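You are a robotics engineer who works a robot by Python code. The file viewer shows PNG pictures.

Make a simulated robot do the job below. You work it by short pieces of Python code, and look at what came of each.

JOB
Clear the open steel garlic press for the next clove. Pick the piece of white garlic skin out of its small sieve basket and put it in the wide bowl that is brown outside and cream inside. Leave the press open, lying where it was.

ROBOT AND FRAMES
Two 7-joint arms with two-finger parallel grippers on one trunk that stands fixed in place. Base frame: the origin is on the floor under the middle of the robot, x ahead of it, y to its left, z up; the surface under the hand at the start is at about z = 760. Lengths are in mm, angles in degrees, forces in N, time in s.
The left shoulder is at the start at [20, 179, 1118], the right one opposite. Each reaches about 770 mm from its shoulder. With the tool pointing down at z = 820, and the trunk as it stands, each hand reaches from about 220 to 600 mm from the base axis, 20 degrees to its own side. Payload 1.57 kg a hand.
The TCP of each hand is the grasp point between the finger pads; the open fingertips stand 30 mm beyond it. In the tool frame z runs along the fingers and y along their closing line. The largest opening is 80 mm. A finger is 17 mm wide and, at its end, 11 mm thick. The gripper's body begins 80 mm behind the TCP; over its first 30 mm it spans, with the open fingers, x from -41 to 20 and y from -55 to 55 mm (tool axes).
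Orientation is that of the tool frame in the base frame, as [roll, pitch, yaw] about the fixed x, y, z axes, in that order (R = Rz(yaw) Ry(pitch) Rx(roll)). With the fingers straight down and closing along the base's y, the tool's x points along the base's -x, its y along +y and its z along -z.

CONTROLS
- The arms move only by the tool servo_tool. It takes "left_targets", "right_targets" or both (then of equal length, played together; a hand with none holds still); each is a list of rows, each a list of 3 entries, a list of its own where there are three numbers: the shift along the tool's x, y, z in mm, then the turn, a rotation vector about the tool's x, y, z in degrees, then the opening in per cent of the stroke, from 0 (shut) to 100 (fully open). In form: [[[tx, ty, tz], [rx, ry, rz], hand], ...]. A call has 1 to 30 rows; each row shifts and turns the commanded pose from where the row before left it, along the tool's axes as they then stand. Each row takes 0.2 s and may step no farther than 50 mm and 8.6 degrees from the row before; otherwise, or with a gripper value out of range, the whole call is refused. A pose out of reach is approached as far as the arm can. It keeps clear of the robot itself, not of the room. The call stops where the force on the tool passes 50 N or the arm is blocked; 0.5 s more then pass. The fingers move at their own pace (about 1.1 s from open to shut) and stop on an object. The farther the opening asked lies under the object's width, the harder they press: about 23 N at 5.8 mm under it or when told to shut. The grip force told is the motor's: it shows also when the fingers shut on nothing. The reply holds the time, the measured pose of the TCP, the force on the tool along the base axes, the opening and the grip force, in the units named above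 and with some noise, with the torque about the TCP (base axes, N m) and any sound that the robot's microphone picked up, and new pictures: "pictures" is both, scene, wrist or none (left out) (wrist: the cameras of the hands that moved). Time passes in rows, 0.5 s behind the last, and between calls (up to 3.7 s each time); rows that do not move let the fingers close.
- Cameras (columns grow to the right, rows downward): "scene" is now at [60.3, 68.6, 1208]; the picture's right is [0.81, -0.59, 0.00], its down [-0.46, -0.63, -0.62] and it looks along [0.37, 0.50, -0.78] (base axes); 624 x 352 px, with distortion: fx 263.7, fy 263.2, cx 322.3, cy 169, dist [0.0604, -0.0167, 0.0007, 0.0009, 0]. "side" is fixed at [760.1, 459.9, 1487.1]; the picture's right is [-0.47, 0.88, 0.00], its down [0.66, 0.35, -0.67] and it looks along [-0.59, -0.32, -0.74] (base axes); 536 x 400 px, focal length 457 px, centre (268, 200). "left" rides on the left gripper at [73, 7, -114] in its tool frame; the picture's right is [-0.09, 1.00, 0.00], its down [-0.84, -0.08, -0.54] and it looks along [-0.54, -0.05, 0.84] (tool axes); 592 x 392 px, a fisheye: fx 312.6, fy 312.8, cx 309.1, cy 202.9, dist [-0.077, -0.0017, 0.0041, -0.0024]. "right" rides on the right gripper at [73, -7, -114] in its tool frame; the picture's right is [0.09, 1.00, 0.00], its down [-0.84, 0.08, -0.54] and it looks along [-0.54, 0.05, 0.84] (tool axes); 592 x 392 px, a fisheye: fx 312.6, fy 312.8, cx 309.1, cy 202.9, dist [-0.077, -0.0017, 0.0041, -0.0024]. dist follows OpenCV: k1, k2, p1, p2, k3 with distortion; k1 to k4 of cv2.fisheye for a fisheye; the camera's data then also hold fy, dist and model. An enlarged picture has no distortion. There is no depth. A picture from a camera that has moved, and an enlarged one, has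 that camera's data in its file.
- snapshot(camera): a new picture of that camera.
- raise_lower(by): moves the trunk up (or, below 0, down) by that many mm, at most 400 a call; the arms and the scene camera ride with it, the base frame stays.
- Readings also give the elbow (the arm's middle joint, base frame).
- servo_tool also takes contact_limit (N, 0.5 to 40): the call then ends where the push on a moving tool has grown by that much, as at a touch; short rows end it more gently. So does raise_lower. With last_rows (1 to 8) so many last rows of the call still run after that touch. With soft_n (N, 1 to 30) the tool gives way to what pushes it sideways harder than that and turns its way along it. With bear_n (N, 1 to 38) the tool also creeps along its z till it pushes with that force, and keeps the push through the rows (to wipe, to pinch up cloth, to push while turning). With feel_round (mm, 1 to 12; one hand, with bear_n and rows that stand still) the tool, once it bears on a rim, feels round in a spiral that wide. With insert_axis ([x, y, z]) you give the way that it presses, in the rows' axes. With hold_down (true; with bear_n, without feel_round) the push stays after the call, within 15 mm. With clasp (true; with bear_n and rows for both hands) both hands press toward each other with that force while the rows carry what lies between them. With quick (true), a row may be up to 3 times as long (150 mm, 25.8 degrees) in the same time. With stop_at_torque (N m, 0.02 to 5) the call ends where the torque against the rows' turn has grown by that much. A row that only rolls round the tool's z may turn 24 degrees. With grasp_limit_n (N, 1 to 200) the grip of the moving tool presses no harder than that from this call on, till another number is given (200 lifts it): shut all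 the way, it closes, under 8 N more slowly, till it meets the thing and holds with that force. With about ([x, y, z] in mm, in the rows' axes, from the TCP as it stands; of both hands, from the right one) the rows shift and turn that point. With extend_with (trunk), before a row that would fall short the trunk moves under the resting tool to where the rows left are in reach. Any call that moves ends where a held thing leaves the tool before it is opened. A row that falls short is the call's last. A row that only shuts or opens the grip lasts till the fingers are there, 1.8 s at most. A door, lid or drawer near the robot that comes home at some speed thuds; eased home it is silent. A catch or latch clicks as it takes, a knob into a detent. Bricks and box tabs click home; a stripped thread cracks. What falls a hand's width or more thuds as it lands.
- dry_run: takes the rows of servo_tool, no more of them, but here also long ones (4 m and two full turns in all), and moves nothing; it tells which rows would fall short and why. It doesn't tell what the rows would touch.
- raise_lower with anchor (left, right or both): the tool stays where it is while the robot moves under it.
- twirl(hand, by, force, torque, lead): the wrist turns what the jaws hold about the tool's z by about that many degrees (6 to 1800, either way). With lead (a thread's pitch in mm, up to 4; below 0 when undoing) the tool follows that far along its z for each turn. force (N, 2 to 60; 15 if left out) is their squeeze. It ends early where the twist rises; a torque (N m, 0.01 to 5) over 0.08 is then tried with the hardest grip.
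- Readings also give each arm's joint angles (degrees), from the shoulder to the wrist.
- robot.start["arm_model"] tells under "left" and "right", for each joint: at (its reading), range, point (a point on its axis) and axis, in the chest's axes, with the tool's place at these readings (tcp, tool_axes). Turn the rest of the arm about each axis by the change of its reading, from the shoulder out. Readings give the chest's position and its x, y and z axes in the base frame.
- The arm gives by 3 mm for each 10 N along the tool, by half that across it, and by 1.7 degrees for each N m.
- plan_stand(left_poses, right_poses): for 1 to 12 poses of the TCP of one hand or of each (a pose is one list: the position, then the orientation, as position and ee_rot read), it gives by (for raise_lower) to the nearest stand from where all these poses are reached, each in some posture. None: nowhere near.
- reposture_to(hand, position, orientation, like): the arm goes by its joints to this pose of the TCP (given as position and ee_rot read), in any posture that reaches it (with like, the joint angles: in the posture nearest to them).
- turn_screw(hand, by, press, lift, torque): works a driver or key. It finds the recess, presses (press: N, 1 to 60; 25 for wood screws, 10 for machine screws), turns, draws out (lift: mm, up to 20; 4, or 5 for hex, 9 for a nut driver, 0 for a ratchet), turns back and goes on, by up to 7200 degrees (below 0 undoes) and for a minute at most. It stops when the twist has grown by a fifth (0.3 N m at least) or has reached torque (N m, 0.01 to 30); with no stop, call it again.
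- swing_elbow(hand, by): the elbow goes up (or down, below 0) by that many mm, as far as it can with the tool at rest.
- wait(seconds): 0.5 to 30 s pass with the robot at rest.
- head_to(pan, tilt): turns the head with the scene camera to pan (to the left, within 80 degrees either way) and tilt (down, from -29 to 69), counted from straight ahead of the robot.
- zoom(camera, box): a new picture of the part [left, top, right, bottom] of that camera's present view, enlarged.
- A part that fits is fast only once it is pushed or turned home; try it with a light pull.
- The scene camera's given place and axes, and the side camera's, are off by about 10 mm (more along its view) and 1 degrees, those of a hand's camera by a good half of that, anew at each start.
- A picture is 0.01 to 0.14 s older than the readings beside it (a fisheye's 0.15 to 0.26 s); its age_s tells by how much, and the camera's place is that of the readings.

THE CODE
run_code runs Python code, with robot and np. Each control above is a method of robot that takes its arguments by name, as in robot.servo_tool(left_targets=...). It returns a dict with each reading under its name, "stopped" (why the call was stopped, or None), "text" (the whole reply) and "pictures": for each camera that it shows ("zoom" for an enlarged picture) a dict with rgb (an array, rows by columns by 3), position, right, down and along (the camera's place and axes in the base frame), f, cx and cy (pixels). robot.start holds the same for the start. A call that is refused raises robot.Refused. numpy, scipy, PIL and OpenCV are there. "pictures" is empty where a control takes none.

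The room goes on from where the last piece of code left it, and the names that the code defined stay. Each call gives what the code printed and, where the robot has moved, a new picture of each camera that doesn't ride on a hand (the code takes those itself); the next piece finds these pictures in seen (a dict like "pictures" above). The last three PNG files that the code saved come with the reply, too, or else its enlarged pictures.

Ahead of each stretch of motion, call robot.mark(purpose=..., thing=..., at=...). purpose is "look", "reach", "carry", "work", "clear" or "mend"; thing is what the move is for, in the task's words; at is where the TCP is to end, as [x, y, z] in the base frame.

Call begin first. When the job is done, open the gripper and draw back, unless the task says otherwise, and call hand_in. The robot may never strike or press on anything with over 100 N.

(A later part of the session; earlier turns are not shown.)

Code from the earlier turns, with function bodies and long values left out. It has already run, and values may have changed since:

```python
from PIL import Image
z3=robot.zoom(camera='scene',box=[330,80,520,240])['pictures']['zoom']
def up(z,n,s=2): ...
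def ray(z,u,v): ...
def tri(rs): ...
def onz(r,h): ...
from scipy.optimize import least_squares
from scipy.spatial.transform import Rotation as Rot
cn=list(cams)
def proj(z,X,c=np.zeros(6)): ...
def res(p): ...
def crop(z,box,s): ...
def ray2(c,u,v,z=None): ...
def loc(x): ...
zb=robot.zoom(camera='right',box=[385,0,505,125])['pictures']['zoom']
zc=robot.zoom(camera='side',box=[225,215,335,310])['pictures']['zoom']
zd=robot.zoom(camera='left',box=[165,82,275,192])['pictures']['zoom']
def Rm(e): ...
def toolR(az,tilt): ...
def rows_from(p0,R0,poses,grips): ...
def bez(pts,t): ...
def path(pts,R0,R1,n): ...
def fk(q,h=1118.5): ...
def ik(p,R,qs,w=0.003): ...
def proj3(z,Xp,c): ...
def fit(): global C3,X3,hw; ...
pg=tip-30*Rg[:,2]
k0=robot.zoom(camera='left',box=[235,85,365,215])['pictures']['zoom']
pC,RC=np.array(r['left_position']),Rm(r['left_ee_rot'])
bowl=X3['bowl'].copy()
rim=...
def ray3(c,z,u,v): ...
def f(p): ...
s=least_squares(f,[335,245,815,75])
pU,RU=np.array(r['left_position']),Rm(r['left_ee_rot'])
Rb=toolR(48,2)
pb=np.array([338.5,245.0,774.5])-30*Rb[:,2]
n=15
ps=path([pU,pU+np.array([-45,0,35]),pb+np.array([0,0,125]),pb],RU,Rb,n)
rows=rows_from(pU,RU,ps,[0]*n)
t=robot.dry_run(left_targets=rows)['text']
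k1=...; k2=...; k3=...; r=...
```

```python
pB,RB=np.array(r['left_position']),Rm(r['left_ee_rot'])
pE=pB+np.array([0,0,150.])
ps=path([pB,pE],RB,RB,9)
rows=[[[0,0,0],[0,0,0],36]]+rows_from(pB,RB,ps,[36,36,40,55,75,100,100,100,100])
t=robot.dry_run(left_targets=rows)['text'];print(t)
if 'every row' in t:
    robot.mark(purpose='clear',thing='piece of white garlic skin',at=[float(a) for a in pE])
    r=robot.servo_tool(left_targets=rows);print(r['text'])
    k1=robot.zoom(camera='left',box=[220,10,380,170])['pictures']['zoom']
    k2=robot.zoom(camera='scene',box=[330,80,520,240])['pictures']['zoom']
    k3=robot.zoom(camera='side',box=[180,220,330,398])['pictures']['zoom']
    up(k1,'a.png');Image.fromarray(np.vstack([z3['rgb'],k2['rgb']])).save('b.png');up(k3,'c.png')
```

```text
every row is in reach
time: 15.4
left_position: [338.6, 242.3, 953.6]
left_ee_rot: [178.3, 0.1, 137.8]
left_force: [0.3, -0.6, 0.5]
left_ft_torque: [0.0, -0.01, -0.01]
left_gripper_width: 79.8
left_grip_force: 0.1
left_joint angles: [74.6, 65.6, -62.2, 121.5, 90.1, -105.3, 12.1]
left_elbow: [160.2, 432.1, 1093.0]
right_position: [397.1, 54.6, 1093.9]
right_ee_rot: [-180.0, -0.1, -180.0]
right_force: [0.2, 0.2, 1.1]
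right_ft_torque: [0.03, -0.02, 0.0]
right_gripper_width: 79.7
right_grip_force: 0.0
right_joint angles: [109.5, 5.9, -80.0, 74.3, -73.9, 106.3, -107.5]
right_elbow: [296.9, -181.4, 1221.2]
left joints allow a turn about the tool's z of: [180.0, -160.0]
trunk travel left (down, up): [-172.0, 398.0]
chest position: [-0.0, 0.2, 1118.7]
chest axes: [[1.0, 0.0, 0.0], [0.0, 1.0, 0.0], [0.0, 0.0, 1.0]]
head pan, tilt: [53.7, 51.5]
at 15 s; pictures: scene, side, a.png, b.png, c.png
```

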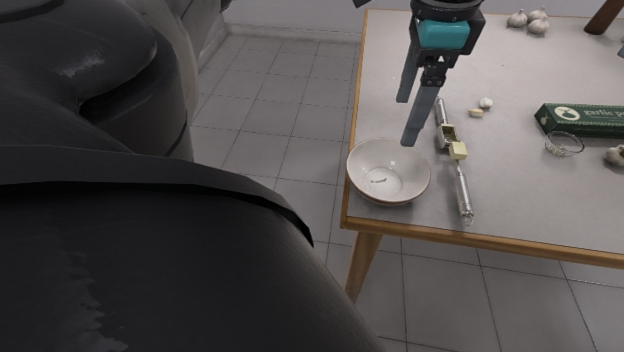

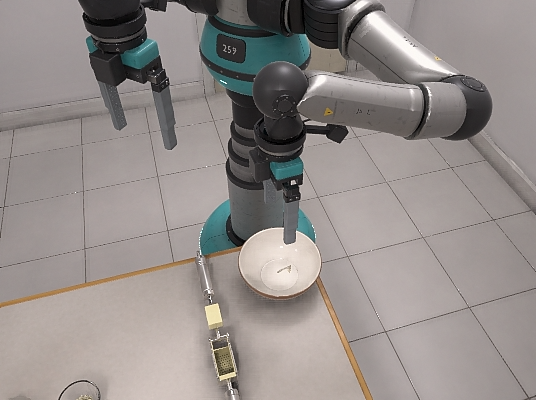

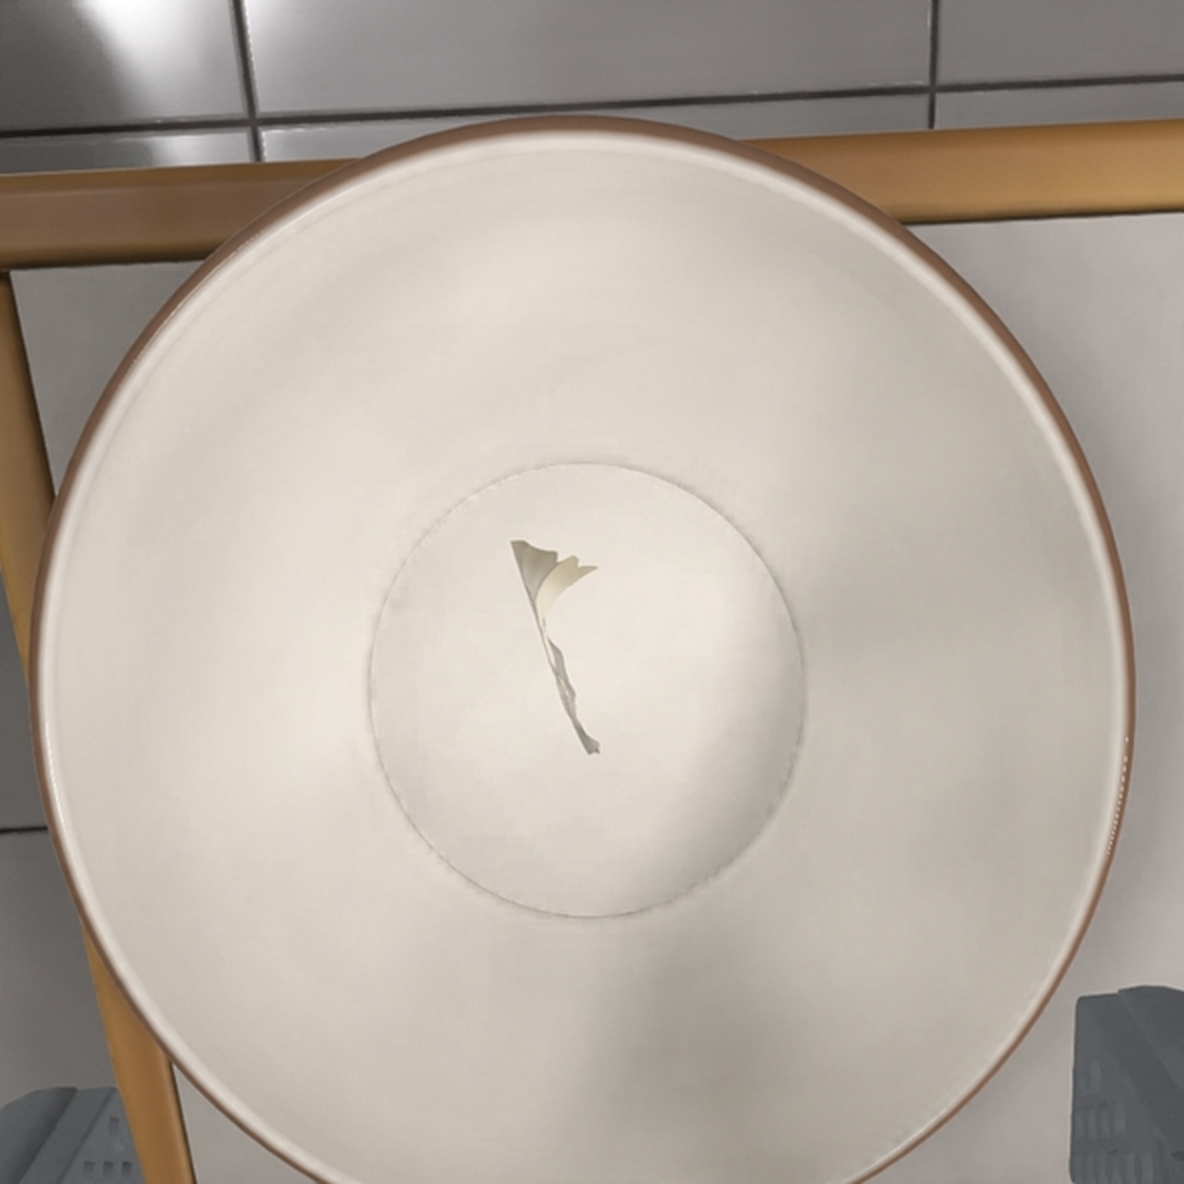

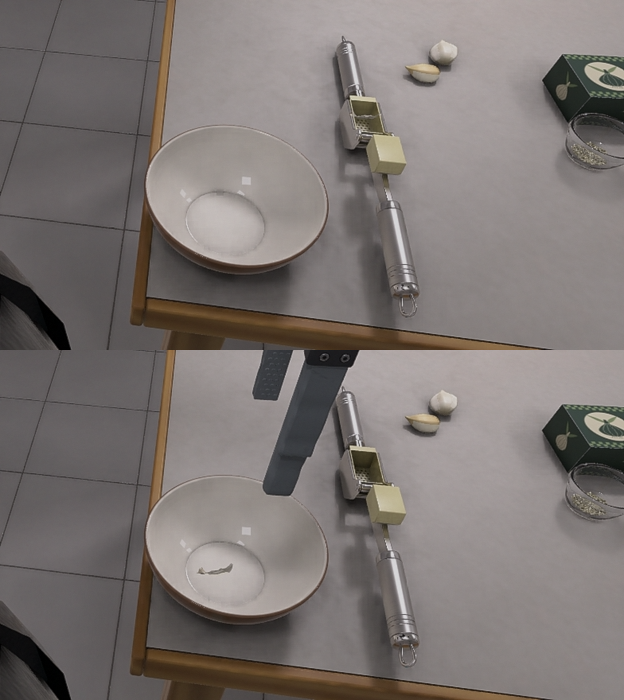

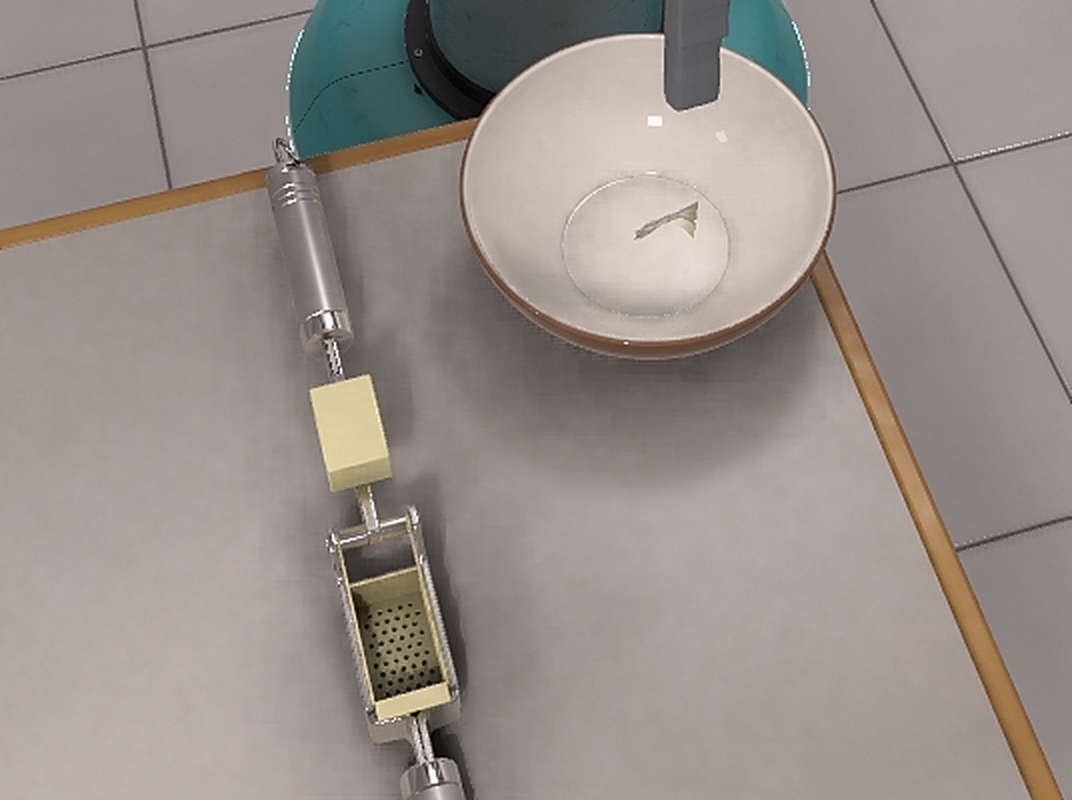

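Request:
hand_in()

```text
Handed in.
```

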